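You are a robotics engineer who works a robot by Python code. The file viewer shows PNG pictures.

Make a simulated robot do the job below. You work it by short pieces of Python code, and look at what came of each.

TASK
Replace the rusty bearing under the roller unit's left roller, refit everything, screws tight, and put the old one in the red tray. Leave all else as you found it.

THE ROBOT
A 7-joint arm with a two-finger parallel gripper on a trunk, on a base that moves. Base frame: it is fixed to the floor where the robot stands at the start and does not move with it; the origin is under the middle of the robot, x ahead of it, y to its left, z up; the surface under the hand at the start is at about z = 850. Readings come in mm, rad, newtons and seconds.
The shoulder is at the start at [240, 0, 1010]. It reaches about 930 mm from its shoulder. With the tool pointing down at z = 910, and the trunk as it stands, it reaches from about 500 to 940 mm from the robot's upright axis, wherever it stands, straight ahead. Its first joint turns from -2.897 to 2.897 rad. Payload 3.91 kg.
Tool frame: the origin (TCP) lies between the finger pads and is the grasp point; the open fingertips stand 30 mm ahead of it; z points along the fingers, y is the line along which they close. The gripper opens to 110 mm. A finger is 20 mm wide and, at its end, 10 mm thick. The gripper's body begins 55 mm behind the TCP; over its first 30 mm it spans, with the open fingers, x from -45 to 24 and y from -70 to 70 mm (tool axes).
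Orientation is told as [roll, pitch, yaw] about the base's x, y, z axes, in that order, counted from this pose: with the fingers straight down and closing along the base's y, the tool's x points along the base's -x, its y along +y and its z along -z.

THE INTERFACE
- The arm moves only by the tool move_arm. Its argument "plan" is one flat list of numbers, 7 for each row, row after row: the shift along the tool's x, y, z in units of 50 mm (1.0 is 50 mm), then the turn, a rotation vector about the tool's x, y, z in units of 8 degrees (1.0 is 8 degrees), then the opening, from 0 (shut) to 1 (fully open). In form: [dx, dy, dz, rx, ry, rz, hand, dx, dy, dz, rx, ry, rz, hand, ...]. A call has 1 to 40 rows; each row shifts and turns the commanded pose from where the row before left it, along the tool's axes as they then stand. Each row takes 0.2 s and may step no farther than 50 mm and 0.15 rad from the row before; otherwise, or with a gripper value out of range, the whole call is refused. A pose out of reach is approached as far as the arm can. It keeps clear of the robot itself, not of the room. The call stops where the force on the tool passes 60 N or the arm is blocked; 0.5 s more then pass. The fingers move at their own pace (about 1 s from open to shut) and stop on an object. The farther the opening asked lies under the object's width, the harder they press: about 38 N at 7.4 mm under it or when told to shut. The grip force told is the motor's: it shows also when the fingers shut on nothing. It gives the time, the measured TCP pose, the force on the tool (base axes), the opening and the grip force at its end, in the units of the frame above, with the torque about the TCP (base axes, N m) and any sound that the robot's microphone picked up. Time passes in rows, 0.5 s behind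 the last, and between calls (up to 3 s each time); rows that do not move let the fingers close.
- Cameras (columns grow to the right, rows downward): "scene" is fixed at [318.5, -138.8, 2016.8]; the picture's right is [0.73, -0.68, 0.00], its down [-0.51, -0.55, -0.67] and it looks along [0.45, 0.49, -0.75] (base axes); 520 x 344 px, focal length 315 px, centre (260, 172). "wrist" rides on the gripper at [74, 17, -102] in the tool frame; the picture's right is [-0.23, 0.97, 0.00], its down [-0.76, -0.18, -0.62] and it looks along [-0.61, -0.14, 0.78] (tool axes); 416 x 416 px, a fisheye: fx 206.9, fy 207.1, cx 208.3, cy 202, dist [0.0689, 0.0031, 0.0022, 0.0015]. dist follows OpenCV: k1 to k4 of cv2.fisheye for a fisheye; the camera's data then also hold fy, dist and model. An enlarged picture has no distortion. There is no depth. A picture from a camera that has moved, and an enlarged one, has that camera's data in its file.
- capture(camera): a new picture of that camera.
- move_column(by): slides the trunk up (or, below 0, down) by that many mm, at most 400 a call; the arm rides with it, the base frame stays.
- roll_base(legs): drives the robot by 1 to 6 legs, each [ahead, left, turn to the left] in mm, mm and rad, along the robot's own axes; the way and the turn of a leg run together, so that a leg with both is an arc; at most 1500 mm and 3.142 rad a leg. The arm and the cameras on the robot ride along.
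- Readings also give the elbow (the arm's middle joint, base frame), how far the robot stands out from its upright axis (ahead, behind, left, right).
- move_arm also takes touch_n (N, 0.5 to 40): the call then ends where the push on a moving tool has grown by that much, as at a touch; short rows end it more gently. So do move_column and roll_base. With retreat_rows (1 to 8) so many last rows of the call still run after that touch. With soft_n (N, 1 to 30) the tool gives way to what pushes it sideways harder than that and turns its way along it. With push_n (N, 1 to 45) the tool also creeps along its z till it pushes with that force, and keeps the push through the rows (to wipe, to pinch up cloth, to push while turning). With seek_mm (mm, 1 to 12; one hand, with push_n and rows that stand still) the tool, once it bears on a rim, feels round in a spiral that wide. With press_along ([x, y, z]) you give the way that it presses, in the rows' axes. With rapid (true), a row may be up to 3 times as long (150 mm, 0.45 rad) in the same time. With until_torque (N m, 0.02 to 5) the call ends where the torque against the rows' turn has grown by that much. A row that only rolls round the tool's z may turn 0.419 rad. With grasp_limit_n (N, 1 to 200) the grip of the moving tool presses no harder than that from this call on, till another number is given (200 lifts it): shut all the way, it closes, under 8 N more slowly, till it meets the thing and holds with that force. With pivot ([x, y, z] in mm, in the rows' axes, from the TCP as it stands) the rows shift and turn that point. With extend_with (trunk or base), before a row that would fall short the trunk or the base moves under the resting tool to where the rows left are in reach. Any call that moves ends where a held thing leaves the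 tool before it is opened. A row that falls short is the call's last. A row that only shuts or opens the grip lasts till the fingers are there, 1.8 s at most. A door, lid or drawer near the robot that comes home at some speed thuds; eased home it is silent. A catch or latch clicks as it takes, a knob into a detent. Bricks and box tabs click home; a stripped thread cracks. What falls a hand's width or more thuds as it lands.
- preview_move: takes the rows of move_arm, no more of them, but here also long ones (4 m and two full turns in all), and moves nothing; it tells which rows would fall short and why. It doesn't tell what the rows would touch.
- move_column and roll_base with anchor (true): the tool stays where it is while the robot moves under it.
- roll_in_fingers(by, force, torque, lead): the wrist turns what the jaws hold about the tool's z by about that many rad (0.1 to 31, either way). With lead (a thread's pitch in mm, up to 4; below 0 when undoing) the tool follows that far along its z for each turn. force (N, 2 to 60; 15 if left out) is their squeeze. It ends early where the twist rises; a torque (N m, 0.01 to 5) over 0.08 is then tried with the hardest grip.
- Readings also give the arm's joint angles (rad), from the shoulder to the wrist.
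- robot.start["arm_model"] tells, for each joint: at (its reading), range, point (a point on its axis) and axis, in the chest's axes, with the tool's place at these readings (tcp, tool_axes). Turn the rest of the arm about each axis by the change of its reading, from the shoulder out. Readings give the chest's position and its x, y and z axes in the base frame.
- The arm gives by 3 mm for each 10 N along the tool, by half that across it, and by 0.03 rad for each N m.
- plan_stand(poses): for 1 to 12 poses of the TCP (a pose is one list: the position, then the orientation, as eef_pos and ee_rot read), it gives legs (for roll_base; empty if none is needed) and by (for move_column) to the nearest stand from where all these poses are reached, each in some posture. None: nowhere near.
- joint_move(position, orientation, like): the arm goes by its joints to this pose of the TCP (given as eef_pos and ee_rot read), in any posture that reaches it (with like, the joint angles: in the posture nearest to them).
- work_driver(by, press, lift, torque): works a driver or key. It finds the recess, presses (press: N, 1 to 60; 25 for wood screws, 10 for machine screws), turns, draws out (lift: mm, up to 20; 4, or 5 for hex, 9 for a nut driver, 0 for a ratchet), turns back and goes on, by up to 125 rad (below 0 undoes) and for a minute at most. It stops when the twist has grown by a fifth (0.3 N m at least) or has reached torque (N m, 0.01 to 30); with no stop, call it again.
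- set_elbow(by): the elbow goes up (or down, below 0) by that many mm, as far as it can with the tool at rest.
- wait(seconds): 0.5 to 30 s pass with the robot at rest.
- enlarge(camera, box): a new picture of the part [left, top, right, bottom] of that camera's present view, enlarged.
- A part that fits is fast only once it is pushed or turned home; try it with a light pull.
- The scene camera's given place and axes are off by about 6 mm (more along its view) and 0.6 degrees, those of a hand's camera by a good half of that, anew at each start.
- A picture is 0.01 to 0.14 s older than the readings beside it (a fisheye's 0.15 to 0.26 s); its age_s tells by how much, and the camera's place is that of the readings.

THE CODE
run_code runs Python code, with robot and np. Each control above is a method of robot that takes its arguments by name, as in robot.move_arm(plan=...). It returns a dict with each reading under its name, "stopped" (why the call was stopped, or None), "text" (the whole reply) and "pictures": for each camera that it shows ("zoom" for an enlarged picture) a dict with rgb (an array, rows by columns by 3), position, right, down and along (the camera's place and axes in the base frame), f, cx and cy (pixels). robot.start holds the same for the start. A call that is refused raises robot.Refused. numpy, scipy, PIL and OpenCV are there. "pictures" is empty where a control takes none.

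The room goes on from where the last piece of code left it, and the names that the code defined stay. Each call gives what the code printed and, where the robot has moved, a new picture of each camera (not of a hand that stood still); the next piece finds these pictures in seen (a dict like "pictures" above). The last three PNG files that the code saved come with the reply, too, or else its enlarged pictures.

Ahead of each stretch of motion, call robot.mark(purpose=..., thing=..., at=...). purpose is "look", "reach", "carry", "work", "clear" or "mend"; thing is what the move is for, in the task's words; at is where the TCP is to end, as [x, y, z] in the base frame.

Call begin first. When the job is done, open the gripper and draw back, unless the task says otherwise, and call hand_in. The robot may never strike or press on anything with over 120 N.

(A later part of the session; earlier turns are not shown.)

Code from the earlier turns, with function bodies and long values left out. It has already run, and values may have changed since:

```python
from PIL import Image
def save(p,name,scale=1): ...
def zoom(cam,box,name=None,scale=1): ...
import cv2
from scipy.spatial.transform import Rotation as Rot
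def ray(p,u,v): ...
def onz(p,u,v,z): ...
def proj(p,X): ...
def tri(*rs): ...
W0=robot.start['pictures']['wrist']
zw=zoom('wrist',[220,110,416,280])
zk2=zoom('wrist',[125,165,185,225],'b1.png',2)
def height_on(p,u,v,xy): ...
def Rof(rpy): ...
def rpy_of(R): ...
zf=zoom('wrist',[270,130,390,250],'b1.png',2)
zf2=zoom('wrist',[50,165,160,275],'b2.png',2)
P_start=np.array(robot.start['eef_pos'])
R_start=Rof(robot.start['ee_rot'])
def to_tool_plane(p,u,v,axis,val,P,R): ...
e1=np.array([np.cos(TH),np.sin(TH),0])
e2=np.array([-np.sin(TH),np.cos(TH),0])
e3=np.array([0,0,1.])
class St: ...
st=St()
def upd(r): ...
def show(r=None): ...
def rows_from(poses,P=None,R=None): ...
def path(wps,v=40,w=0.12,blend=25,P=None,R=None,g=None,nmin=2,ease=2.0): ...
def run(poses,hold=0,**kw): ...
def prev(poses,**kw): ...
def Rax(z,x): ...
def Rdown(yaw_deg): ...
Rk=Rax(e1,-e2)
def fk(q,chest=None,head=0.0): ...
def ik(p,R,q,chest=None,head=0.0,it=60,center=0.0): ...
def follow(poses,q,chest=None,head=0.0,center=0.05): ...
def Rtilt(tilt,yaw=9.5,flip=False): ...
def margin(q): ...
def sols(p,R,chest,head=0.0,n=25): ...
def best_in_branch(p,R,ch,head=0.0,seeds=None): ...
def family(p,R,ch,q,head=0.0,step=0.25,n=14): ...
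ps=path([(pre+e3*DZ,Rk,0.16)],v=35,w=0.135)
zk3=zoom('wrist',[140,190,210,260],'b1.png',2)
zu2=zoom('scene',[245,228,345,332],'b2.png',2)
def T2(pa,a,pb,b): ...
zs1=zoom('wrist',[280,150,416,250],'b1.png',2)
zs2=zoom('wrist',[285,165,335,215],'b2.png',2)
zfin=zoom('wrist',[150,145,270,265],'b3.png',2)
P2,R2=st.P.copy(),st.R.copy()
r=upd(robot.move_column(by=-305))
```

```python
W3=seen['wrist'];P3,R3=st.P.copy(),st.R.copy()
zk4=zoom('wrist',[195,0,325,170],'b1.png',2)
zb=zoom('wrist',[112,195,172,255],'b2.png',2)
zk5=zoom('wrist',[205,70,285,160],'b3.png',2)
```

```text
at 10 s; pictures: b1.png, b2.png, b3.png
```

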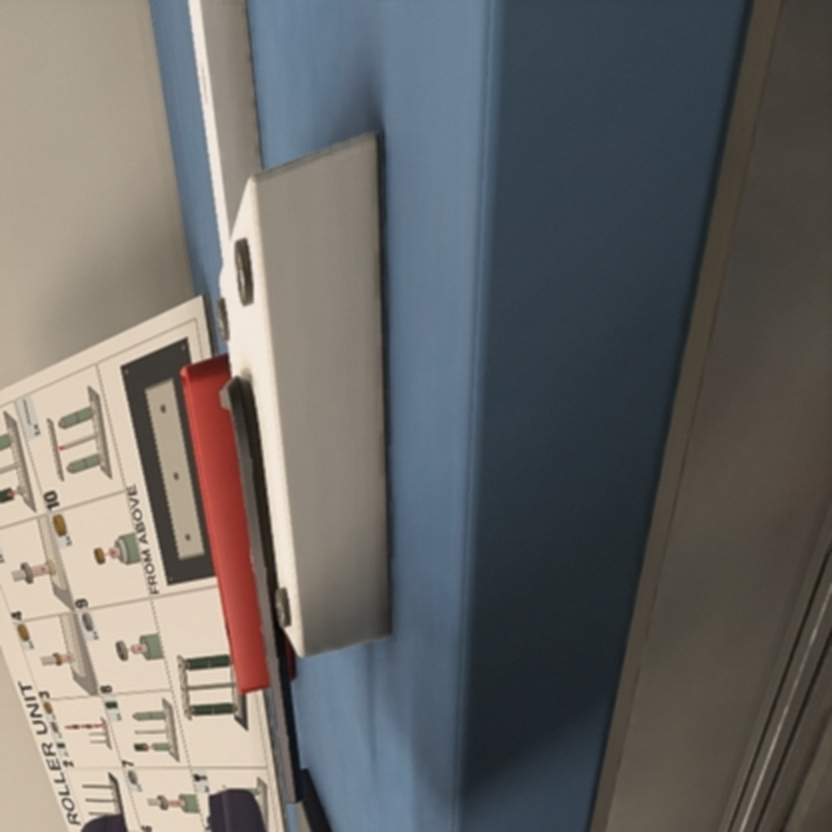

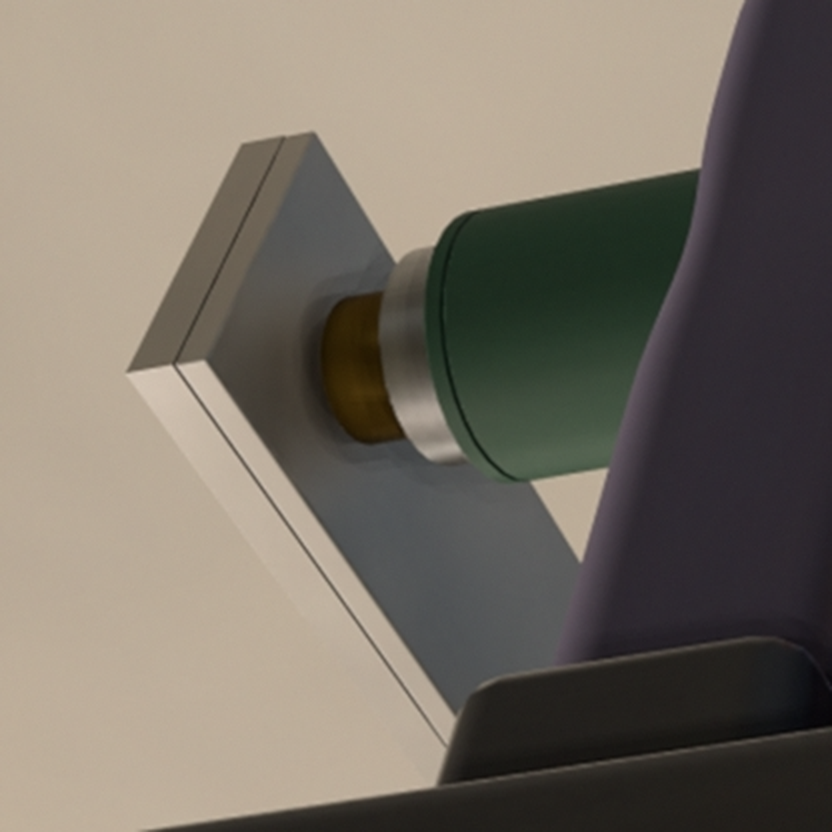

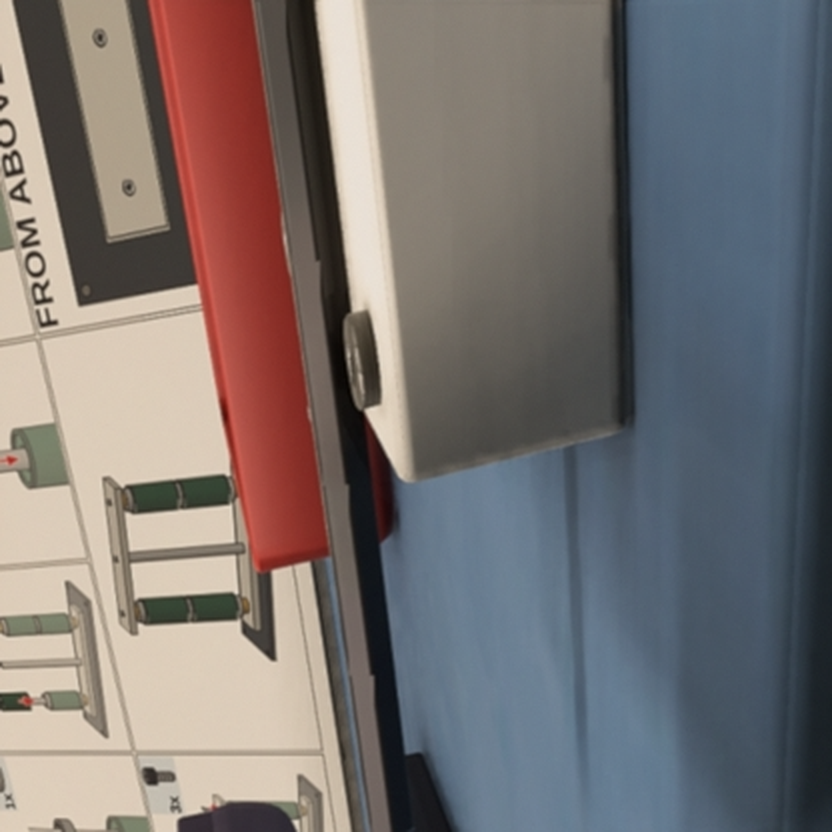

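```python
from scipy.optimize import least_squares
OBS=[]  # (name,pic,cam,u,v,sigma_px)
def ob(pic,cam,sig=1.0,sc=2,**kw):
    for n,(u,v) in kw.items(): OBS.append((n,pic,cam,(u+0.5)/sc-0.5,(v+0.5)/sc-0.5,sig))
ob(zk2,'w',topNL=(330,187),botNL=(358,118),keyend=(721,230),bsNL=(308,268),topFL=(626,604),topFR=(240,736),ktip=(283,608))
ob(zk3,'w',topNL=(450,204),botNL=(463,138),topNR=(106,321),botNR=(130,246),keyend=(754,238),bsNL=(428,262),bsNR=(170,347),topFL=(648,498),topFR=(332,593),ktip=(377,503))
ob(zk4,'w',topNL=(302,657),botNL=(390,635),topNR=(255,176),botNR=(381,130),keyend=(293,801),bsNL=(279,607),bsNR=(241,270))
ob(zs2,'w',tFRt=(102,187),tFRb=(203,170),tNRt=(245,416),tNRb=(358,396),scR=(109,488))
ob(zb,'w',tFRt=(241,144),tFRb=(315,131),tNRt=(127,373),tNRb=(206,360))
ob(zw,'w',lNL=(486,292),lNR=(78,422),lFR=(97,478),pFR=(69,504),pNL=(537,221),pNR=(23,398))
ob(zs1,'w',lNL=(531,652),lNR=(803,241),lFR=(660,184),pFR=(659,86),scM=(50,534))
ob(zu2,'s',tNRt=(738,385),tFRt=(794,303),lNL=(324,300),lNR=(675,554),lFR=(722,480),pNL=(258,314),pNR=(689,639),pFR=(786,479),scR=(717,303),scM=(558,197))
CAL={'w':np.zeros(6),'s':np.zeros(6)}
def corr(p,c):
    q=dict(p);C=np.column_stack([p['right'],p['down'],p['along']])
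    U,_,Vt=np.linalg.svd(C);C=U@Vt
    q['position']=np.array(p['position'])+C@c[:3];C2=C@Rot.from_rotvec(c[3:]).as_matrix()
    q['right'],q['down'],q['along']=C2.T
    return q
def cw(p): return corr(p,CAL['w'])
def cs(p): return corr(p,CAL['s'])
TOOLOBS=[] # (pic,P,R,u,v,fn(params)->tool xyz)
def BA(verbose=True,extra=None):
    names=sorted({o[0] for o in OBS});X0=[]
    for n in names: X0.append(tri(*[ray(corr(o[1],CAL[o[2]]),o[3],o[4]) for o in OBS if o[0]==n])[0])
    keys=sorted({tuple(np.round(o[1]['position'],2)) for o in OBS if o[2]=='w'})
    nk=len(keys)
    def res(x):
        c={'w':x[:6],'s':x[6:12]};fp=x[12:14];dv=x[14:14+6*nk].reshape(-1,6);X=dict(zip(names,x[14+6*nk:].reshape(-1,3)));r=[]
        for n,p,cam,u,v,sg in OBS:
            cc=c[cam]+(dv[keys.index(tuple(np.round(p['position'],2)))] if cam=='w' else 0)
            r+=list((proj(corr(p,cc),X[n])-[u,v])/sg)
        for p,P,R,u,v,fn in TOOLOBS: r+=list((proj(corr(p,c['w']),P+R@fn(fp))-[u,v])/3)
        r+=list(x[:3]/2.5)+list(x[3:6]/0.005)+list(x[6:9]/6)+list(x[9:12]/0.01)+[(fp[0]-10)/0.7,(fp[1]-29)/2]
        r+=list((dv/[.3,.3,.3,.0008,.0008,.0008]).ravel())
        if extra: r+=list(extra(X))
        return np.array(r)
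    s=least_squares(res,np.r_[CAL['w'],CAL['s'],10,29,np.zeros(6*nk),np.ravel(X0)],x_scale='jac',loss='soft_l1')
    CAL['w'],CAL['s']=s.x[:6],s.x[6:12];X=dict(zip(names,s.x[14+6*nk:].reshape(-1,3)))
    if verbose:
        print('w',CAL['w'][:3],np.degrees(CAL['w'][3:]),'s',CAL['s'][:3],np.degrees(CAL['s'][3:]),'finger',s.x[12:14],'rms',np.sqrt(np.mean(s.fun**2)))
        rr=s.fun[:2*len(OBS)].reshape(-1,2)
        for n in names: print(n,X[n],[round(float(np.linalg.norm(rr[i])),1) for i,o in enumerate(OBS) if o[0]==n])
    return X
for p,P,R,w,pts in [(zf,P_start,R_start,110.3,[((86,213),1,1),((84,335),-1,1)]),(zf2,P_start,R_start,110.3,[((665,144),1,-1),((729,260),-1,-1)])]:
    for (u,v),sx,sy in pts: TOOLOBS.append((p,P,R,u/2,v/2,lambda fp,sx=sx,sy=sy,w=w:np.array([sx*fp[0],sy*(w/2+0.5),fp[1]])))
def ext(X): return [(X['topNL'][2]-X['topNR'][2])/.3,(X['topNL'][2]-X['topFL'][2])/.3,(X['topFR'][2]-X['topFL'][2])/.3,(X['lNL'][2]-X['lNR'][2])/.3,(X['lFR'][2]-X['lNR'][2])/.3,(X['pNL'][2]-X['pNR'][2])/.3,(X['pFR'][2]-X['pNR'][2])/.3,(X['tFRt'][2]-X['tNRt'][2])/.3,(X['scR'][2]-X['scM'][2])/.3]
X=BA(extra=ext)
```

```text
w [-0.56 -0.79  1.01] [ 0.04 -0.24 -0.  ] s [-4.81  0.32  4.33] [-0.12 -0.03 -0.07] finger [ 9.65 27.99] rms 0.39785651453772775
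botNL [ 639.3  -168.98  850.92] [0.9, 0.9, 0.7]
botNR [ 650.44 -237.3   850.17] [0.8, 0.6]
bsNL [ 649.23 -175.76  871.67] [0.3, 0.3, 0.8]
bsNR [ 658.36 -227.77  871.16] [0.6, 0.5]
keyend [ 655.14 -118.86  873.39] [0.3, 0.6, 0.5]
ktip [ 705.71 -205.56  870.27] [0.6, 0.8]
lFR [762.8    5.9  870.02] [0.8, 0.6, 0.4]
lNL [674.52 224.44 869.97] [0.5, 0.6, 0.5]
lNR [713.33  -2.69 869.97] [1.0, 0.3, 1.3]
pFR [791.85 -16.69 861.99] [0.5, 0.3, 0.2]
pNL [643.18 245.63 861.97] [0.3, 0.5]
pNR [690.51 -33.82 861.99] [0.3, 0.2]
scM [ 718.02  114.13 1100.06] [0.6, 0.1]
scR [ 732.51   30.29 1100.11] [0.1, 0.4]
tFRb [ 760.66    8.1  1082.2 ] [0.2, 0.2]
tFRt [ 760.69    7.72 1094.04] [0.2, 0.1, 1.0]
tNRb [ 713.38    0.28 1082.51] [0.2, 0.2]
tNRt [ 713.42    0.19 1094.1 ] [0.2, 0.1, 0.6]
topFL [ 717.53 -155.63  869.01] [0.2, 0.3]
topFR [ 729.56 -223.94  869.02] [0.3, 0.4]
topNL [ 639.42 -168.76  869.01] [0.2, 0.3, 0.7]
topNR [ 651.58 -237.43  868.79] [0.3, 1.2]
at 10 s; pictures: none, as the robot has not moved
```

```python
def E(a,b,z): return e1*a+e2*b+e3*z
def toE(p): return np.array([p@e1,p@e2,p[2]])
def on_plane(p,u,v,n,c):
    o,d=ray(p,u,v); return o+d*(c-o@n)/(d@n)
def px(u,v,sc=2): return ((u+0.5)/sc-0.5,(v+0.5)/sc-0.5)
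for n in ('keyend','ktip','topNL','topFL'): print(n,toE(X[n]))
for uv in [(256,0),(305,0),(330,560),(378,560),(365,825),(410,825)]:
    print(uv,toE(on_plane(cw(zk5),*px(*uv),e1,626.5)))
print(toE(onz(cw(zk4),*px(466,600),850)),toE(st.P))
ps=path([(E(570,-257,880),Rk,0.12),(E(589,-259,873.6),Rk,0.12)],v=14,blend=12)
prev(ps);r=run(ps)
```

```text
keyend [ 626.54 -225.36  873.39]
ktip [ 662.11 -319.22  870.27]
topNL [ 602.8  -271.98  869.01]
topFL [ 682.   -271.93  869.01]
(256, 0) [ 626.5  -307.4   874.76]
(305, 0) [ 626.5  -306.41  870.62]
(330, 560) [ 626.5  -258.39  875.22]
(378, 560) [ 626.5  -257.2   870.25]
(365, 825) [ 626.5  -226.67  875.51]
(410, 825) [ 626.5  -225.44  870.31]
[ 561.62 -287.02  850.  ] [ 558.58 -241.    902.  ]
every row is in reach
stop: None | t 11.4 pos [623.6, -160.1, 873.4] rot [-1.572, -0.005, 1.735] F [-0.4, -1.0, -0.8] T [0.03, -0.01, -0.05] w 14.0 ff 0.0 q [-0.785, 2.066, 1.199, 2.327, 2.52, 1.77, -0.093] elbow [403.1, 167.7, 886.6]
at 11 s; pictures: scene, wrist
```

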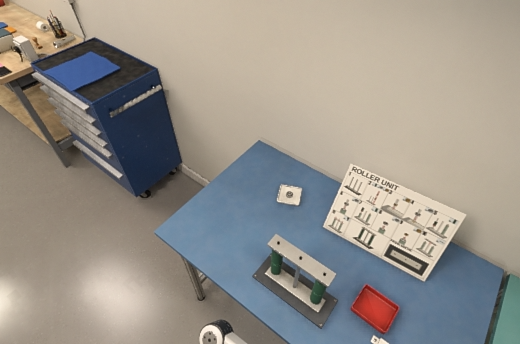

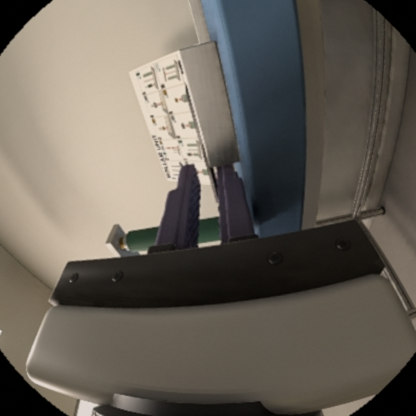

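```python
from PIL import ImageDraw
def overlay(p,pts,name,sc=2,lines=(),col=(255,0,0)):
    im=Image.fromarray(p['rgb'].astype(np.uint8)).resize((p['rgb'].shape[1]*sc,p['rgb'].shape[0]*sc),Image.LANCZOS);d=ImageDraw.Draw(im)
    f=lambda X:tuple((proj(p,X)+0.5)*sc-0.5)
    for X_ in pts:
        u,v=f(X_);d.ellipse([u-2,v-2,u+2,v+2],outline=col)
    for L in lines: d.line([f(a) for a in L],fill=(0,255,255),width=1)
    im.save(name)
z=zoom('wrist',[165,135,265,235]);zk6=z
w=st.r['width']/2
overlay(cw(z),[X['keyend'],X['topNL'],X['botNL']]+[st.P+st.R@np.array([sx*9.65,sy*(w+.5),28]) for sx in(1,-1) for sy in (1,-1)],'b1.png')
print(toE(st.P))
```

```text
[ 588.62 -260.83  873.4 ]
at 11 s; pictures: b1.png
```

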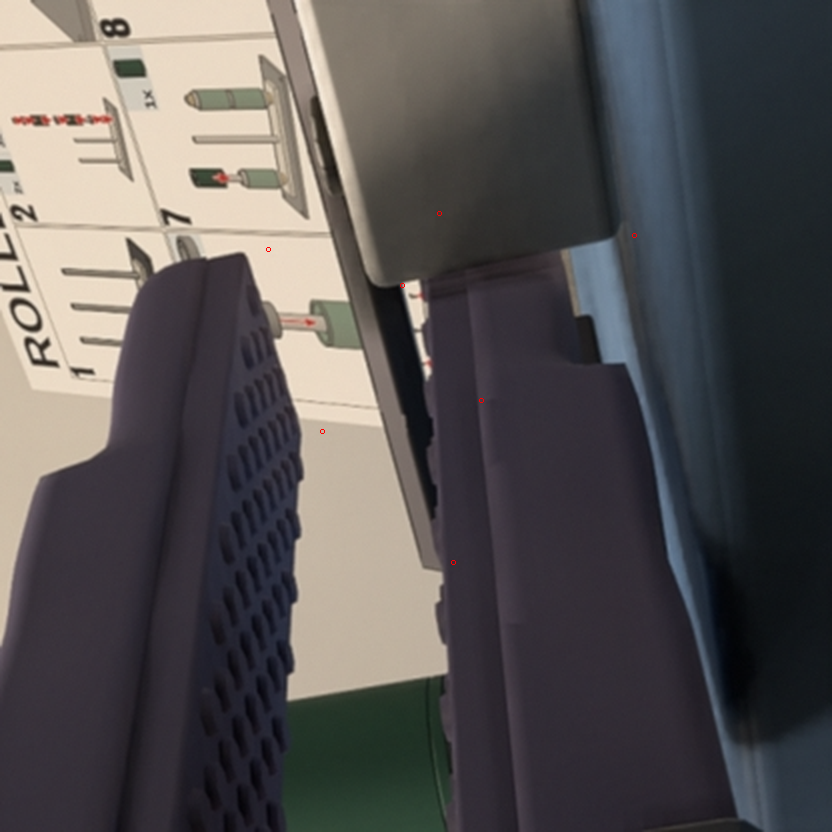

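```python
Wc=robot.capture(camera='wrist');upd(Wc);show();Wc=Wc['pictures']['wrist']
print({k:(np.round(v,4).tolist() if isinstance(v,np.ndarray) else v) for k,v in Wc.items() if k!='rgb'})
print({k:(np.round(v,4).tolist() if isinstance(v,np.ndarray) else v) for k,v in zk6.items() if k!='rgb'})
def remap_to(src,dst):
    h,w=dst['rgb'].shape[:2];uu,vv=np.meshgrid(np.arange(w),np.arange(h))
    x=(uu-dst['cx'])/dst['f'];y=(vv-dst['cy'])/dst['f']
    D=x[...,None]*dst['right']+y[...,None]*dst['down']+dst['along']
    a,b,c=D@src['right'],D@src['down'],D@src['along'];r=np.hypot(a,b);th=np.arctan2(r,c);k=src['dist']
    td=th*(1+k[0]*th**2+k[1]*th**4+k[2]*th**6+k[3]*th**8)
    return cv2.remap(src['rgb'].astype(np.uint8),(src['cx']+src['f']*td*a/r).astype(np.float32),(src['cy']+src['fy']*td*b/r).astype(np.float32),cv2.INTER_CUBIC)
A=remap_to(Wc,zk6)
Image.fromarray(np.hstack([A,zk6['rgb'].astype(np.uint8)])).resize((1664,832)).save('b1.png')
for p,P,R,w,nm in ((zfin,P2,R2,21.9,'b2.png'),):
    overlay(cw(p),[P+R@np.array([sx*9.65,sy*(w/2+.5),28]) for sx in(1,-1) for sy in (1,-1)],nm)
```

```text
Traceback (most recent call last):
  File "code26", line 2, in <module>
    Wc=robot.capture(camera='wrist');upd(Wc);show();Wc=Wc['pictures']['wrist']
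                                     ~~~^^^^
  File "code11", line 9, in upd
    st.r=r; st.P=np.array(r['eef_pos'],float); st.R=Rof(r['ee_rot'])
                          ~^^^^^^^^^^^
KeyError: 'eef_pos'
at 11 s; pictures: none, as the robot has not moved
```

```python
Wc=robot.capture(camera='wrist');print(Wc.keys());Wc=Wc['pictures']['wrist']
print({k:(np.round(v,4).tolist() if isinstance(v,np.ndarray) else v) for k,v in Wc.items() if k!='rgb'})
print({k:(np.round(v,4).tolist() if isinstance(v,np.ndarray) else v) for k,v in zk6.items() if k!='rgb'})
def remap_to(src,dst):
    h,w=dst['rgb'].shape[:2];uu,vv=np.meshgrid(np.arange(w),np.arange(h))
    x=(uu-dst['cx'])/dst['f'];y=(vv-dst['cy'])/dst['f']
    D=x[...,None]*dst['right']+y[...,None]*dst['down']+dst['along']
    a,b,c=D@src['right'],D@src['down'],D@src['along'];r=np.hypot(a,b);th=np.arctan2(r,c);k=src['dist']
    td=th*(1+k[0]*th**2+k[1]*th**4+k[2]*th**6+k[3]*th**8)
    return cv2.remap(src['rgb'].astype(np.uint8),(src['cx']+src['f']*td*a/r).astype(np.float32),(src['cy']+src['fy']*td*b/r).astype(np.float32),cv2.INTER_CUBIC)
A=remap_to(Wc,zk6)
Image.fromarray(np.hstack([A,zk6['rgb'].astype(np.uint8)])).resize((1664,832)).save('b1.png')
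for p,P,R,w,nm in ((zfin,P2,R2,21.9,'b2.png'),):
    overlay(cw(p),[P+R@np.array([sx*9.65,sy*(w/2+.5),28]) for sx in(1,-1) for sy in (1,-1)],nm)
for p,P,R in ((W0,P_start,R_start),(zf,P_start,R_start),(zfin,P2,R2),(zk4,P3,R3),(zk6,st.P,st.R),(Wc,st.P,st.R)):
    print(R.T@(p['position']-P),np.round(R.T@p['along'],4).tolist(),np.round(R.T@p['right'],4).tolist())
```

```text
dict_keys(['stopped', 'text', 'taken', 'pictures'])
{'position': [536.4, -248.3, 856.5], 'right': [-0.0354, 0.2275, -0.9731], 'down': [-0.7391, 0.6494, 0.1787], 'along': [0.6726, 0.7256, 0.1452], 'f': 206.9, 'cx': 208.3, 'cy': 202.0, 'fy': 207.1, 'dist': [0.0689, 0.0031, 0.0022, 0.0015], 'model': 'fisheye', 'age_s': 0.261}
{'position': [536.4, -248.3, 856.5], 'right': [-0.0354, 0.2275, -0.9731], 'down': [-0.7391, 0.6494, 0.1787], 'along': [0.6726, 0.7256, 0.1452], 'f': 823.0, 'cx': 179.2, 'cy': 280.2, 'age_s': 0.261}
[  72.9    17.9  -100.85] [-0.6069, -0.1402, 0.7823] [-0.227, 0.9738, -0.0016]
[  72.9    17.9  -100.85] [-0.6069, -0.1402, 0.7823] [-0.227, 0.9738, -0.0016]
[  73.19   16.86 -101.13] [-0.6054, -0.1433, 0.783] [-0.227, 0.9739, 0.0027]
[  74.69   15.75 -100.71] [-0.6056, -0.1412, 0.7831] [-0.2275, 0.9738, -0.0003]
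[  72.84   16.42 -100.46] [-0.6066, -0.1412, 0.7823] [-0.2254, 0.9742, 0.0011]
[  72.84   16.42 -100.46] [-0.6066, -0.1412, 0.7823] [-0.2254, 0.9742, 0.0011]
at 11 s; pictures: b1.png, b2.png
```

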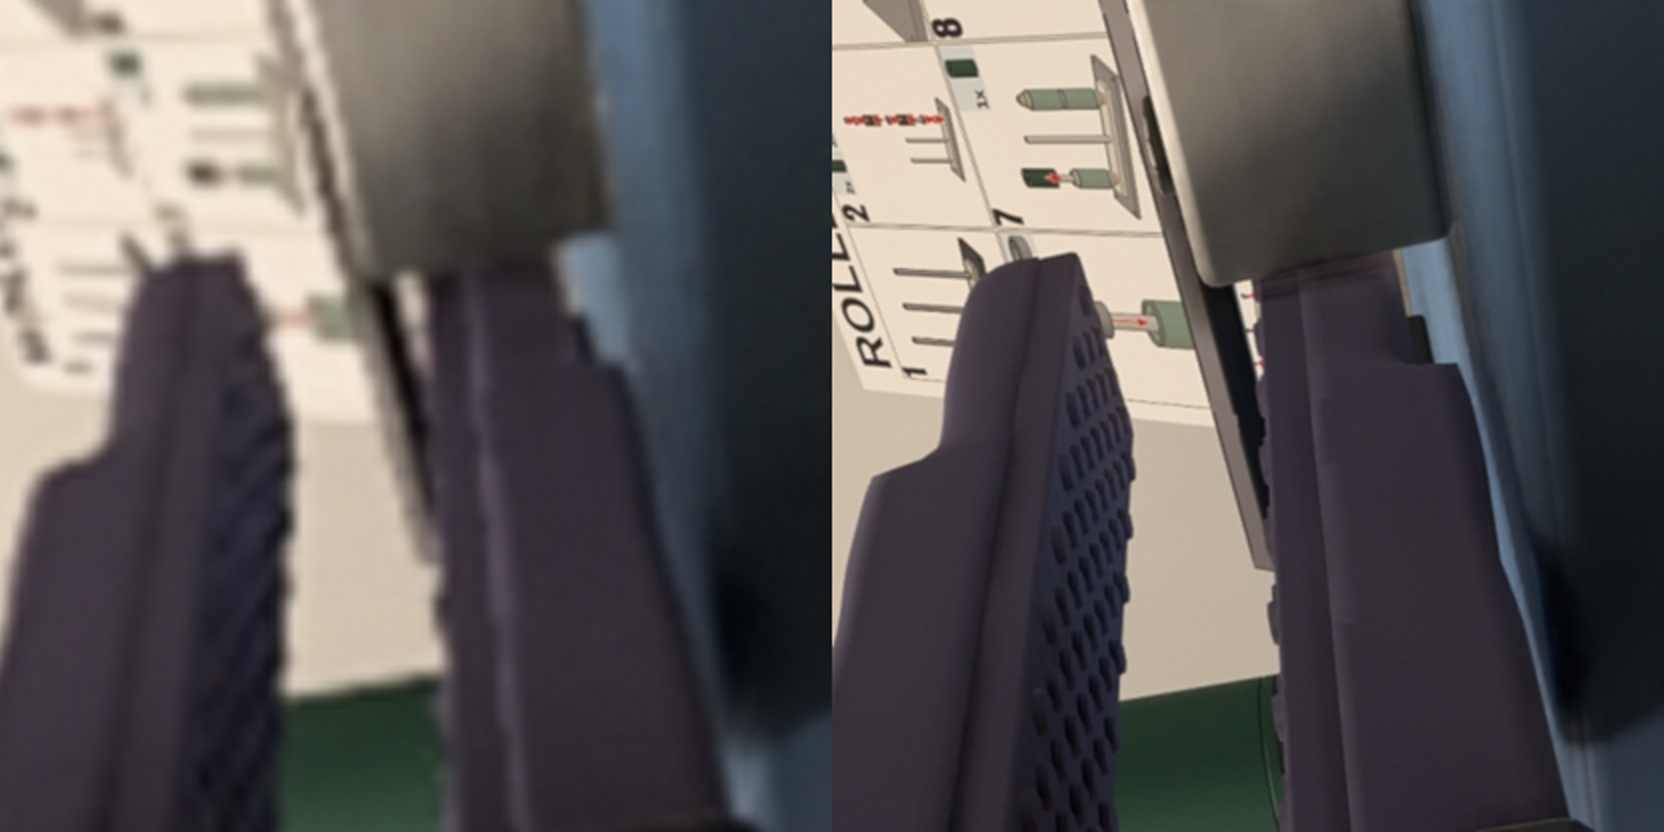

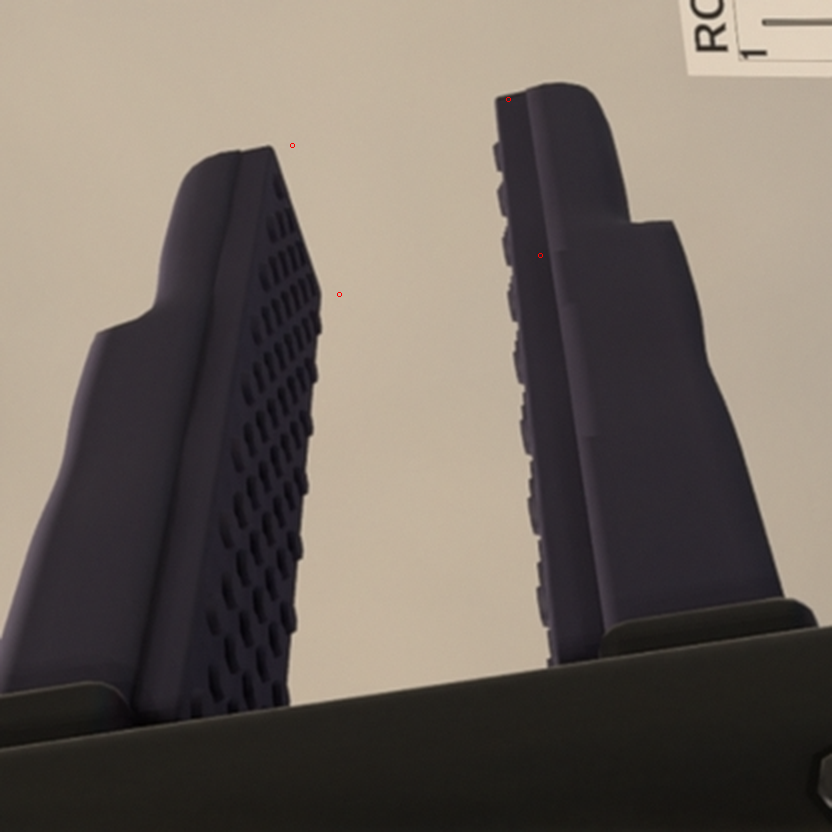

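```python
def Cof(p):
    C=np.column_stack([p['right'],p['down'],p['along']]);U,_,Vt=np.linalg.svd(C);return U@Vt
samp=[(W0,P_start,R_start),(zk3,np.array([476.9,-66.9,1075.0]),Rof([-0.001,0.001,0])),(zfin,P2,R2),(zk4,P3,R3),(zk6,st.P,st.R)]
CT=Rot.from_matrix([R.T@Cof(p) for p,P,R in samp]).mean().as_matrix()
CP=np.mean([R.T@(p['position']-P) for p,P,R in samp],0);print(CP,np.round(CT.T,4).tolist())
def tcp_from(p):
    R=Cof(p)@CT.T; return p['position']-R@CP,R
np.set_printoptions(precision=3)
for p,P,R in samp:
    a,b=tcp_from(p);print(a,rpy_of(b)*1000,'| read',P,rpy_of(R)*1000)
print(robot.start['robot x, y, heading'],rpy_of(Rk)*1000,E(589,-259,873.6))
np.set_printoptions(precision=2)
```

```text
[  73.3    17.17 -100.9 ] [[-0.2268, 0.9739, 0.0001], [-0.762, -0.1774, -0.6228], [-0.6066, -0.1413, 0.7824]]
[ 554.35   -36.921 1074.755] [ 0.607  0.497 -0.219] | read [ 553.9  -37.8 1074.8] [-1.  1.  0.]
[ 477.526  -65.085 1075.595] [ 0.092 -1.279 -0.39 ] | read [ 476.9  -66.9 1075. ] [-1.  1.  0.]
[ 590.954 -146.57  1207.455] [-1572.331    -3.197  1740.471] | read [ 591.1 -146.5 1206.9] [-1570.    -3.  1742.]
[ 591.23  -146.935  903.392] [-1571.349    -3.698  1740.945] | read [ 590.7 -145.5  902. ] [-1572.    -3.  1742.]
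[ 623.948 -159.573  874.145] [-1573.01     -3.497  1734.8  ] | read [ 623.6 -160.1  873.4] [-1572.    -5.  1735.]
[2.2, -1.4, -0.001] [-1570.796     0.     1736.603] [ 623.67  -158.235  873.6  ]
at 11 s; pictures: none, as the robot has not moved
```

```python
VIEWS={}
def vkey(p): return tuple(np.round(p['position'],2))
def tag(p,P=None,R=None):
    P=st.P if P is None else P;R=st.R if R is None else R
    a,b=tcp_from(p); VIEWS[vkey(p)]=((a+P)/2,Rot.from_matrix([b,R]).mean().as_matrix()); return p
for p,P,R in samp: tag(p,P,R)
EX=np.zeros(6)
def camtool(ex=None):
    ex=EX if ex is None else ex
    return CP+ex[:3],CT@Rot.from_rotvec(ex[3:]).as_matrix()
def withpose(p,P,R,ex=None):
    t,C=camtool(ex);q=dict(p);q['position']=P+R@t;q['right'],q['down'],q['along']=(R@C).T;return q
def wt(p,ex=None): return withpose(p,np.zeros(3),np.eye(3),ex)
def cw(p):
    if vkey(p) not in VIEWS: tag(p)
    return withpose(p,*VIEWS[vkey(p)])
FOBS=[(zf,110.3,(86,213),1,1),(zf,110.3,(84,335),-1,1),(zf2,110.3,(665,144),1,-1),(zf2,110.3,(729,260),-1,-1),(zfin,21.9,(272,146),1,-1),(zfin,21.9,(321,294),-1,-1),(zfin,21.9,(496,98),1,1),(zk6,14.0,(245,254),1,-1),(zk6,14.0,(301,435),-1,-1)]
FP=np.array([9.7,28,0.7])
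def BA(verbose=True,extra=None,only=None):
    global EX,FP
    names=sorted({o[0] for o in OBS});X0=[]
    for n in names: X0.append(tri(*[ray(cw(o[1]) if o[2]=='w' else cs(o[1]),o[3],o[4]) for o in OBS if o[0]==n])[0])
    keys=sorted({vkey(o[1]) for o in OBS if o[2]=='w'});nk=len(keys)
    def res(x):
        ex=x[:6];fp=x[12:15];dv=x[15:15+6*nk].reshape(-1,6);X=dict(zip(names,x[15+6*nk:].reshape(-1,3)));r=[];cache={}
        for n,p,cam,u,v,sg in OBS:
            if id(p) not in cache:
                if cam=='w':
                    d=dv[keys.index(vkey(p))];P,R=VIEWS[vkey(p)];cache[id(p)]=withpose(p,P+d[:3],Rot.from_rotvec(d[3:]).as_matrix()@R,ex)
                else: cache[id(p)]=corr(p,x[6:12])
            r+=list((proj(cache[id(p)],X[n])-[u,v])/sg)
        for p,w,uv,sx,sy in FOBS: r+=list((proj(wt(p,ex),[sx*fp[0],sy*(w/2+fp[2]),fp[1]])-px(*uv))/1.5)
        r+=list(x[:3]/2.5)+list(x[3:6]/0.005)+list(x[6:9]/6)+list(x[9:12]/0.01)+[(fp[0]-10)/0.7,(fp[1]-29)/2,(fp[2]-0.5)/1]
        r+=list((dv/[.4,.4,.4,.001,.001,.001]).ravel())
        if extra: r+=list(extra(X))
        return np.array(r)
    s=least_squares(res,np.r_[EX,CAL['s'],FP,np.zeros(6*nk),np.ravel(X0)],x_scale='jac',loss='soft_l1')
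    EX,CAL['s'],FP=s.x[:6],s.x[6:12],s.x[12:15];X=dict(zip(names,s.x[15+6*nk:].reshape(-1,3)))
    if verbose:
        print('w',EX[:3],np.degrees(EX[3:]),'s',CAL['s'][:3],np.degrees(CAL['s'][3:]),'finger',FP,'rms',np.sqrt(np.mean(s.fun**2)))
        rr=s.fun[:2*len(OBS)].reshape(-1,2);print('finger res',s.fun[2*len(OBS):2*len(OBS)+2*len(FOBS)])
        print('dv',s.x[15:15+6*nk].reshape(-1,6)[:,:3].round(1).tolist())
        for n in names:
            if only is None or n in only: print(n,X[n],'E',toE(X[n]),[round(float(np.linalg.norm(rr[i])),1) for i,o in enumerate(OBS) if o[0]==n])
    return X
ob(zk6,'w',topNL=(383,288),botNL=(620,235))
X=BA(extra=ext)
zt=wt(zk6)
kz=626.5-588.6
for uv in [(268,5),(300,5),(380,400),(428,400),(423,567)]: print(uv,on_plane(zt,*px(*uv),e3,kz))
print('block',on_plane(zt,*px(383,288),e3,602.8-588.6),on_plane(zt,*px(620,235),e3,602.8-588.6))
```

```text
w [-0.17  0.46  1.3 ] [ 0.13 -0.24 -0.  ] s [-4.58  0.84  2.89] [-0.08 -0.05  0.01] finger [ 9.64 28.75  0.95] rms 0.42234518416020705
finger res [ 0.    0.24  0.32  0.29 -0.05 -0.23  0.13  0.36  0.17  0.06  0.13  0.24 -0.08  0.24 -0.11 -0.39 -0.19 -0.65]
dv [[-0.2, 0.1, -0.2], [0.2, -0.2, 0.2], [-0.1, -0.0, 0.0], [0.3, -0.3, 0.6], [-0.2, 0.5, -0.8]]
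botNL [ 639.06 -168.91  849.8 ] E [ 602.42 -272.07  849.8 ] [1.0, 1.0, 0.8, 0.1]
botNR [ 649.98 -236.96  849.28] E [ 601.96 -340.99  849.28] [0.5, 0.3]
bsNL [ 648.94 -175.61  870.69] E [ 611.06 -280.31  870.69] [0.2, 0.3, 0.5]
bsNR [ 658.   -227.47  870.21] E [ 611.43 -332.95  870.21] [0.2, 0.2]
keyend [ 654.96 -118.68  872.25] E [ 626.39 -225.15  872.25] [0.3, 0.6, 0.4]
ktip [ 705.48 -205.42  869.24] E [ 661.9  -319.04  869.24] [0.5, 0.6]
lFR [762.97   6.36 868.03] E [ 753.55 -119.65  868.03] [0.7, 0.5, 0.4]
lNL [674.65 225.7  867.98] E [702.65 111.26 867.98] [0.8, 0.8, 0.5]
lNR [713.43  -2.16 867.98] E [ 703.29 -119.88  867.98] [0.8, 0.3, 1.1]
pFR [791.86 -16.38 860.18] E [ 778.3  -146.85  860.18] [0.3, 0.2, 0.3]
pNL [643.13 247.   860.17] E [675.08 137.47 860.17] [0.2, 0.3]
pNR [690.44 -33.42 860.18] E [ 675.45 -146.92  860.18] [0.5, 0.3]
scM [ 718.3   114.61 1098.56] E [ 727.37   -5.52 1098.56] [0.6, 0.2]
scR [ 732.68   30.54 1098.61] E [ 727.67  -90.81 1098.61] [0.2, 0.4]
tFRb [ 760.61    8.14 1080.74] E [ 751.52 -117.5  1080.74] [0.2, 0.2]
tFRt [ 760.69    7.8  1092.58] E [ 751.54 -117.85 1092.58] [0.3, 0.1, 1.1]
tNRb [ 713.42    0.43 1081.08] E [ 703.7  -117.32 1081.08] [0.2, 0.2]
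tNRt [ 713.47    0.35 1092.66] E [ 703.74 -117.41 1092.66] [0.2, 0.1, 0.6]
topFL [ 717.05 -155.3   868.23] E [ 681.58 -271.52  868.23] [0.2, 0.3]
topFR [ 729.09 -223.64  868.23] E [ 682.18 -340.91  868.23] [0.1, 0.1]
topNL [ 639.05 -168.61  868.24] E [ 602.45 -271.77  868.24] [0.1, 0.2, 0.4, 0.5]
topNR [ 651.12 -237.12  868.01] E [ 603.06 -341.33  868.01] [0.5, 2.0]
(268, 5) [26.98 -1.58 37.9 ]
(300, 5) [26.36  1.04 37.9 ]
(380, 400) [-13.52  -1.12  37.9 ]
(428, 400) [-14.6   3.5  37.9]
(423, 567) [-35.18  -1.33  37.9 ]
block [11.44  4.63 14.2 ] [11.78 23.22 14.2 ]
at 11 s; pictures: none, as the robot has not moved
```

```python
def rel(rows,**kw):
    """rows of (dx,dy,dz mm, rx,ry,rz deg, hand) in tool axes"""
    plan=[]
    for r_ in rows: plan+=[r_[0]/50,r_[1]/50,r_[2]/50,r_[3]/8,r_[4]/8,r_[5]/8,r_[6]]
    r=robot.move_arm(plan=[float(x) for x in plan],**kw);st.g=rows[-1][6];upd(r);show(r);return r
def snap():
    p=robot.capture(camera='wrist')['pictures']['wrist'];tag(p);st.P,st.R=VIEWS[vkey(p)];st.W=p;return p
robot.mark(purpose='reach',thing='hex key',at=[float(x) for x in E(609.6,-260,872.5)])
r=rel([(-0.3,-0.4,5,0,0,0,.12),(-0.2,-0.3,6,0,0,0,.12),(0,0,6,0,0,0,.12),(0,0,4,0,0,0,.12)],touch_n=6)
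if not r['stopped']:
    r=rel([(0,0,0,0,0,0,.06),(0,0.6,0,0,0,0,.0),(0,1.0,0,0,0,0,0),(0,0,0,0,0,0,0),(0,0,0,0,0,0,0),(0,0,0,0,0,0,0)])
    print(r['text'])
    snap();zk7=zoom('wrist',[150,40,290,230],'b1.png',2)
```

```text
stop: None | t 12.7 pos [645.3, -155.0, 873.4] rot [-1.572, -0.005, 1.735] F [0.3, -0.2, 0.3] T [0.02, 0.0, -0.02] w 14.0 ff 0.1 q [-0.792, 2.056, 1.229, 2.283, 2.55, 1.716, -0.079] elbow [406.5, 171.6, 884.9]
stop: None | t 14.2 pos [645.0, -155.4, 873.7] rot [-1.572, -0.005, 1.735] F [-0.1, 0.2, 0.5] T [-0.01, 0.03, 0.01] w 3.8 ff 37.9 q [-0.792, 2.056, 1.23, 2.285, 2.552, 1.716, -0.08] elbow [408.3, 173.2, 883.4]
t: 14.2
eef_pos: [645.0, -155.4, 873.7]
ee_rot: [-1.572, -0.005, 1.735]
force: [-0.1, 0.2, 0.5]
mean force: [-0.15, 0.11, -0.03]
wrist_torque: [-0.01, 0.03, 0.01]
width: 3.8
finger_force: 37.9
joint angles: [-0.792, 2.056, 1.23, 2.285, 2.552, 1.716, -0.08]
elbow: [408.3, 173.2, 883.4]
joints allow a turn about the tool's z of: [3.142, -3.316]
trunk travel left (down, up): [-220.0, 462.0]
robot x, y, heading: [-75.8, -25.9, -0.002]
stands out: [753.0, 340.0, 340.0, 340.0]
chest position: [63.8, -27.8, 705.4]
chest axes: [[1.0, 0.0, 0.0], [0.0, 1.0, 0.0], [0.0, 0.0, 1.0]]
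at 14 s; pictures: scene, wrist, b1.png
```

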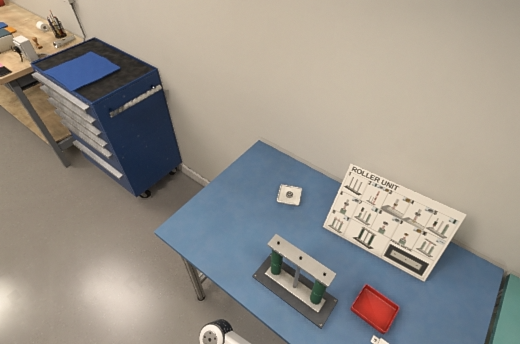

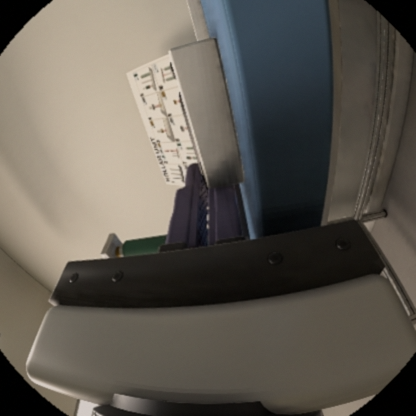

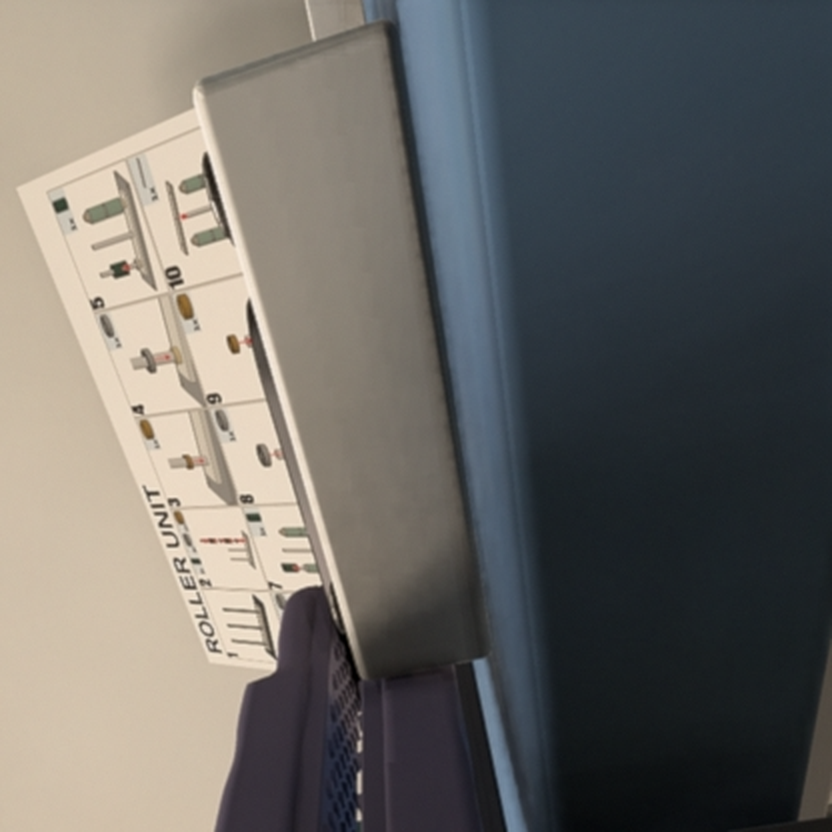

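```python
KEYPOSE=(st.P.copy(),st.R.copy());print(KEYPOSE[0],rpy_of(KEYPOSE[1]))
SR=E(727.6,-90.8,1098.6);SM=E(727.4,-5.4,1098.6);SL=E(727.2,80,1098.6)
TIP=np.array([59.,0,52])
Rs=Rdown(115)
Pv=SR+e3*16-Rs@(TIP+[12,0,0])
robot.mark(purpose='carry',thing='hex key to the right screw',at=[float(x) for x in Pv])
r=upd(robot.move_column(by=400));show(r)
snap();zk8=zoom('wrist',[150,40,290,230],'b1.png',2)
ps=path([(Pv+e3*35-e1*15,Rs,0),(Pv,Rs,0)],v=30,w=0.125,blend=30)
print(len(ps));prev(ps);print(follow(ps,np.array(r['joint angles']),r['chest position'])[:3])
```

```text
[ 645.   -155.53  872.97] [-1.57 -0.    1.73]
stop: None | t 19.9 pos [644.7, -155.3, 1271.8] rot [-1.571, -0.004, 1.734] F [1.3, -0.5, -0.1] T [0.0, 0.01, -0.01] w 3.8 ff 38.1 q [-0.789, 2.047, 1.23, 2.286, 2.557, 1.721, -0.075] elbow [408.5, 168.2, 1284.3]
16
every row is in reach
(array([-0.93,  1.91,  1.27,  1.31,  1.3 ,  1.93,  0.65]), np.float64(0.0038634194829526318), np.float64(0.01722933491848555))
at 20 s; pictures: scene, wrist, b1.png
```

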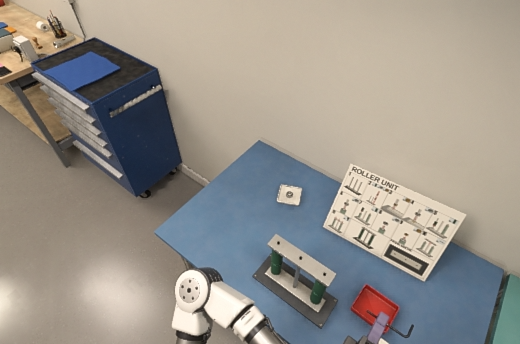

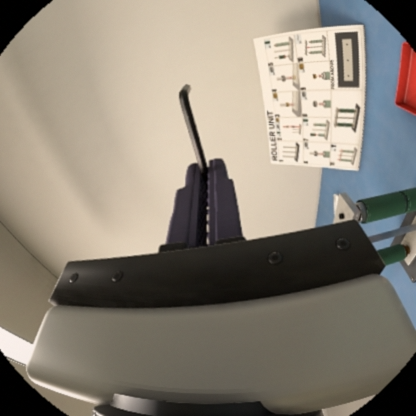

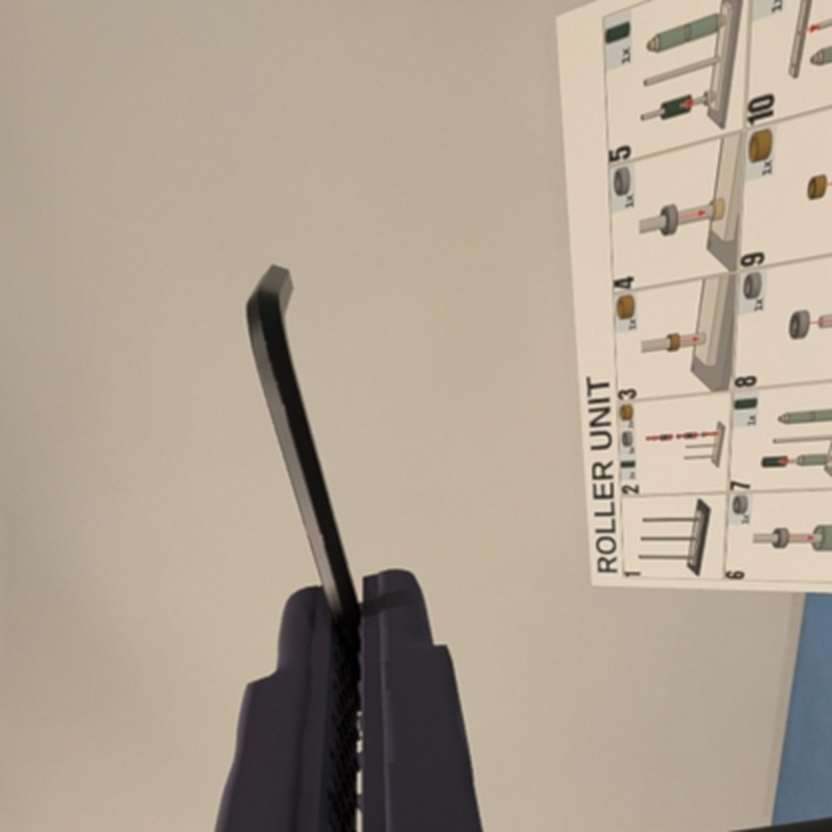

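```python
ztip=zoom('wrist',[165,75,215,125],'b1.png',2)
zst=zoom('scene',[365,305,425,344],'b2.png',2)
```

```text
at 20 s; pictures: b1.png, b2.png
```

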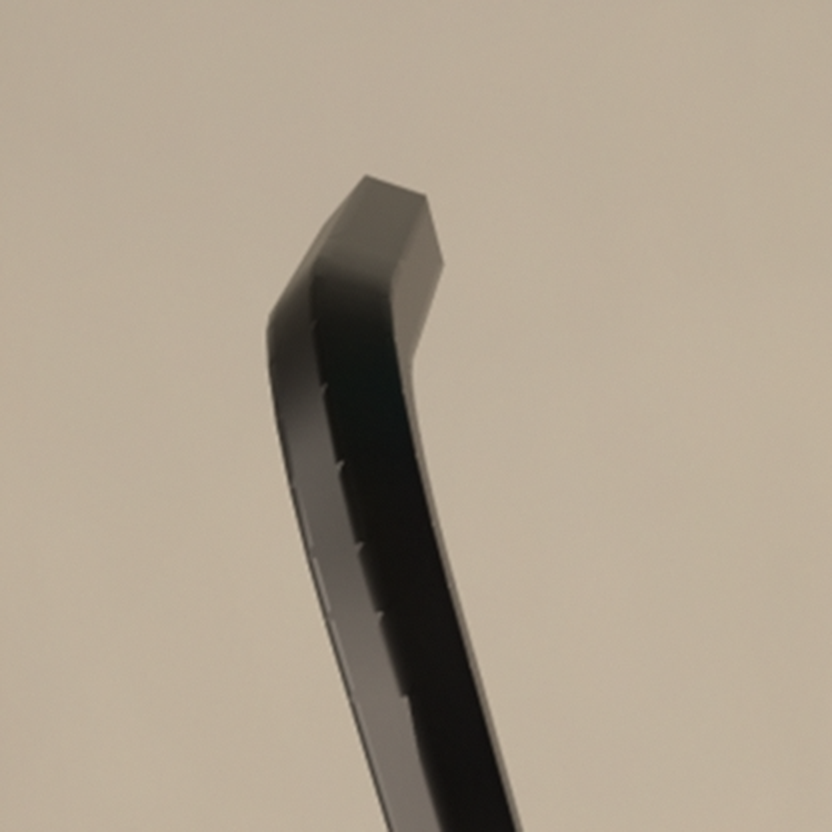

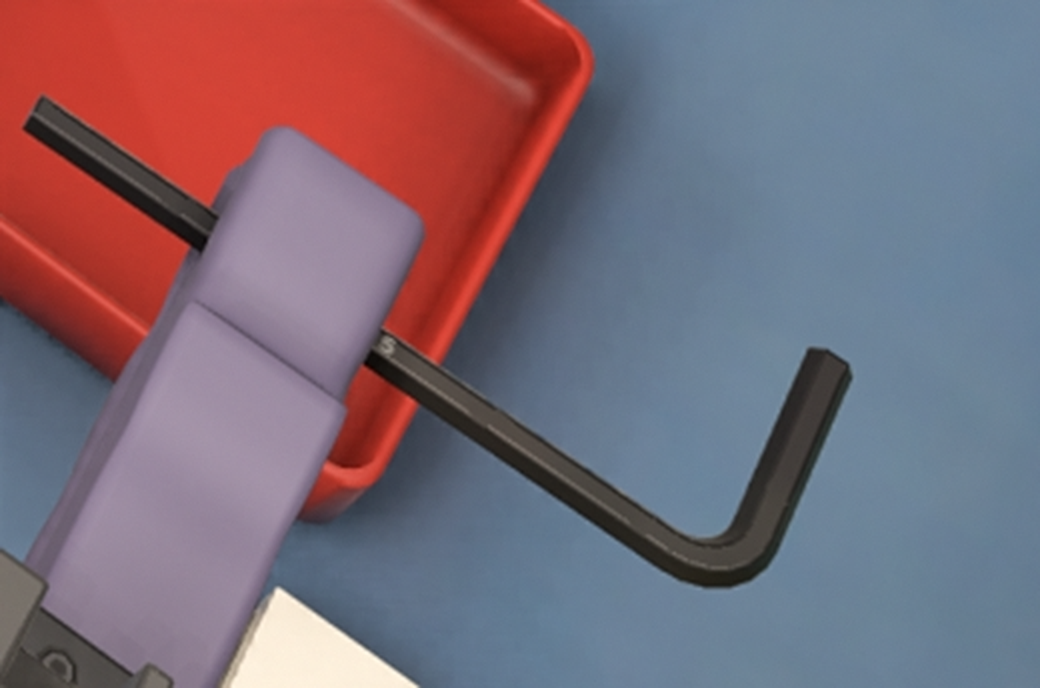

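```python
for uv in [(33,113),(829,362),(745,580),(372,352),(420,215),(283,127)]: print(uv,to_tool_plane(cs(zst),*px(*uv),1,0,st.P,st.R))
def hexfit(p,corners,zt_):
    return [on_plane(wt(p),*px(*uv),e3,zt_) for uv in corners]
for zt_ in (49,51,53):
    c=hexfit(ztip,[(366,175),(427,196),(444,264)],zt_);cen=c[0]+c[2]-c[1]
    print(zt_,c,'centre',cen,'side',np.linalg.norm(c[0]-c[1]).round(2),np.linalg.norm(c[2]-c[1]).round(2),'ang',np.degrees(np.arctan2(*(c[0]-cen)[[1,0]])).round(1))
print([on_plane(wt(ztip),*px(*uv),e3,14) for uv in [(320,330),(440,825)]])
r=run(ps)
snap();zv=zoom('wrist',[140,35,240,135],'b1.png',2)
```

```text
(33, 113) [-31.47   0.    16.41]
(829, 362) [61.46  0.   50.53]
(745, 580) [62.39  0.   19.25]
(372, 352) [15.26  0.   15.91]
(420, 215) [13.44  0.   35.46]
(283, 127) [-5.01  0.   34.86]
49 [array([60.63, -1.22, 49.  ]), array([59.18,  1.29, 49.  ]), array([56.36,  1.28, 49.  ])] centre [57.81 -1.23 49.  ] side 2.9 2.82 ang 0.2
51 [array([60.46, -1.48, 51.  ]), array([58.99,  1.07, 51.  ]), array([56.13,  1.06, 51.  ])] centre [57.6  -1.49 51.  ] side 2.94 2.86 ang 0.2
53 [array([60.29, -1.73, 53.  ]), array([58.81,  0.85, 53.  ]), array([55.91,  0.84, 53.  ])] centre [57.4  -1.74 53.  ] side 2.98 2.9 ang 0.2
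[array([59.34,  0.12, 14.  ]), array([41.37, -0.63, 14.  ])]
stop: None | t 23.5 pos [702.8, 94.1, 1166.1] rot [-0.001, 0.007, 2.01] F [-1.2, -0.5, -0.6] T [0.02, -0.01, 0.02] w 3.8 ff 38.4 q [-0.939, 1.934, 1.302, 1.314, 1.265, 1.902, 0.653] elbow [386.9, 220.2, 1240.7]
at 23 s; pictures: scene, wrist, b1.png
```

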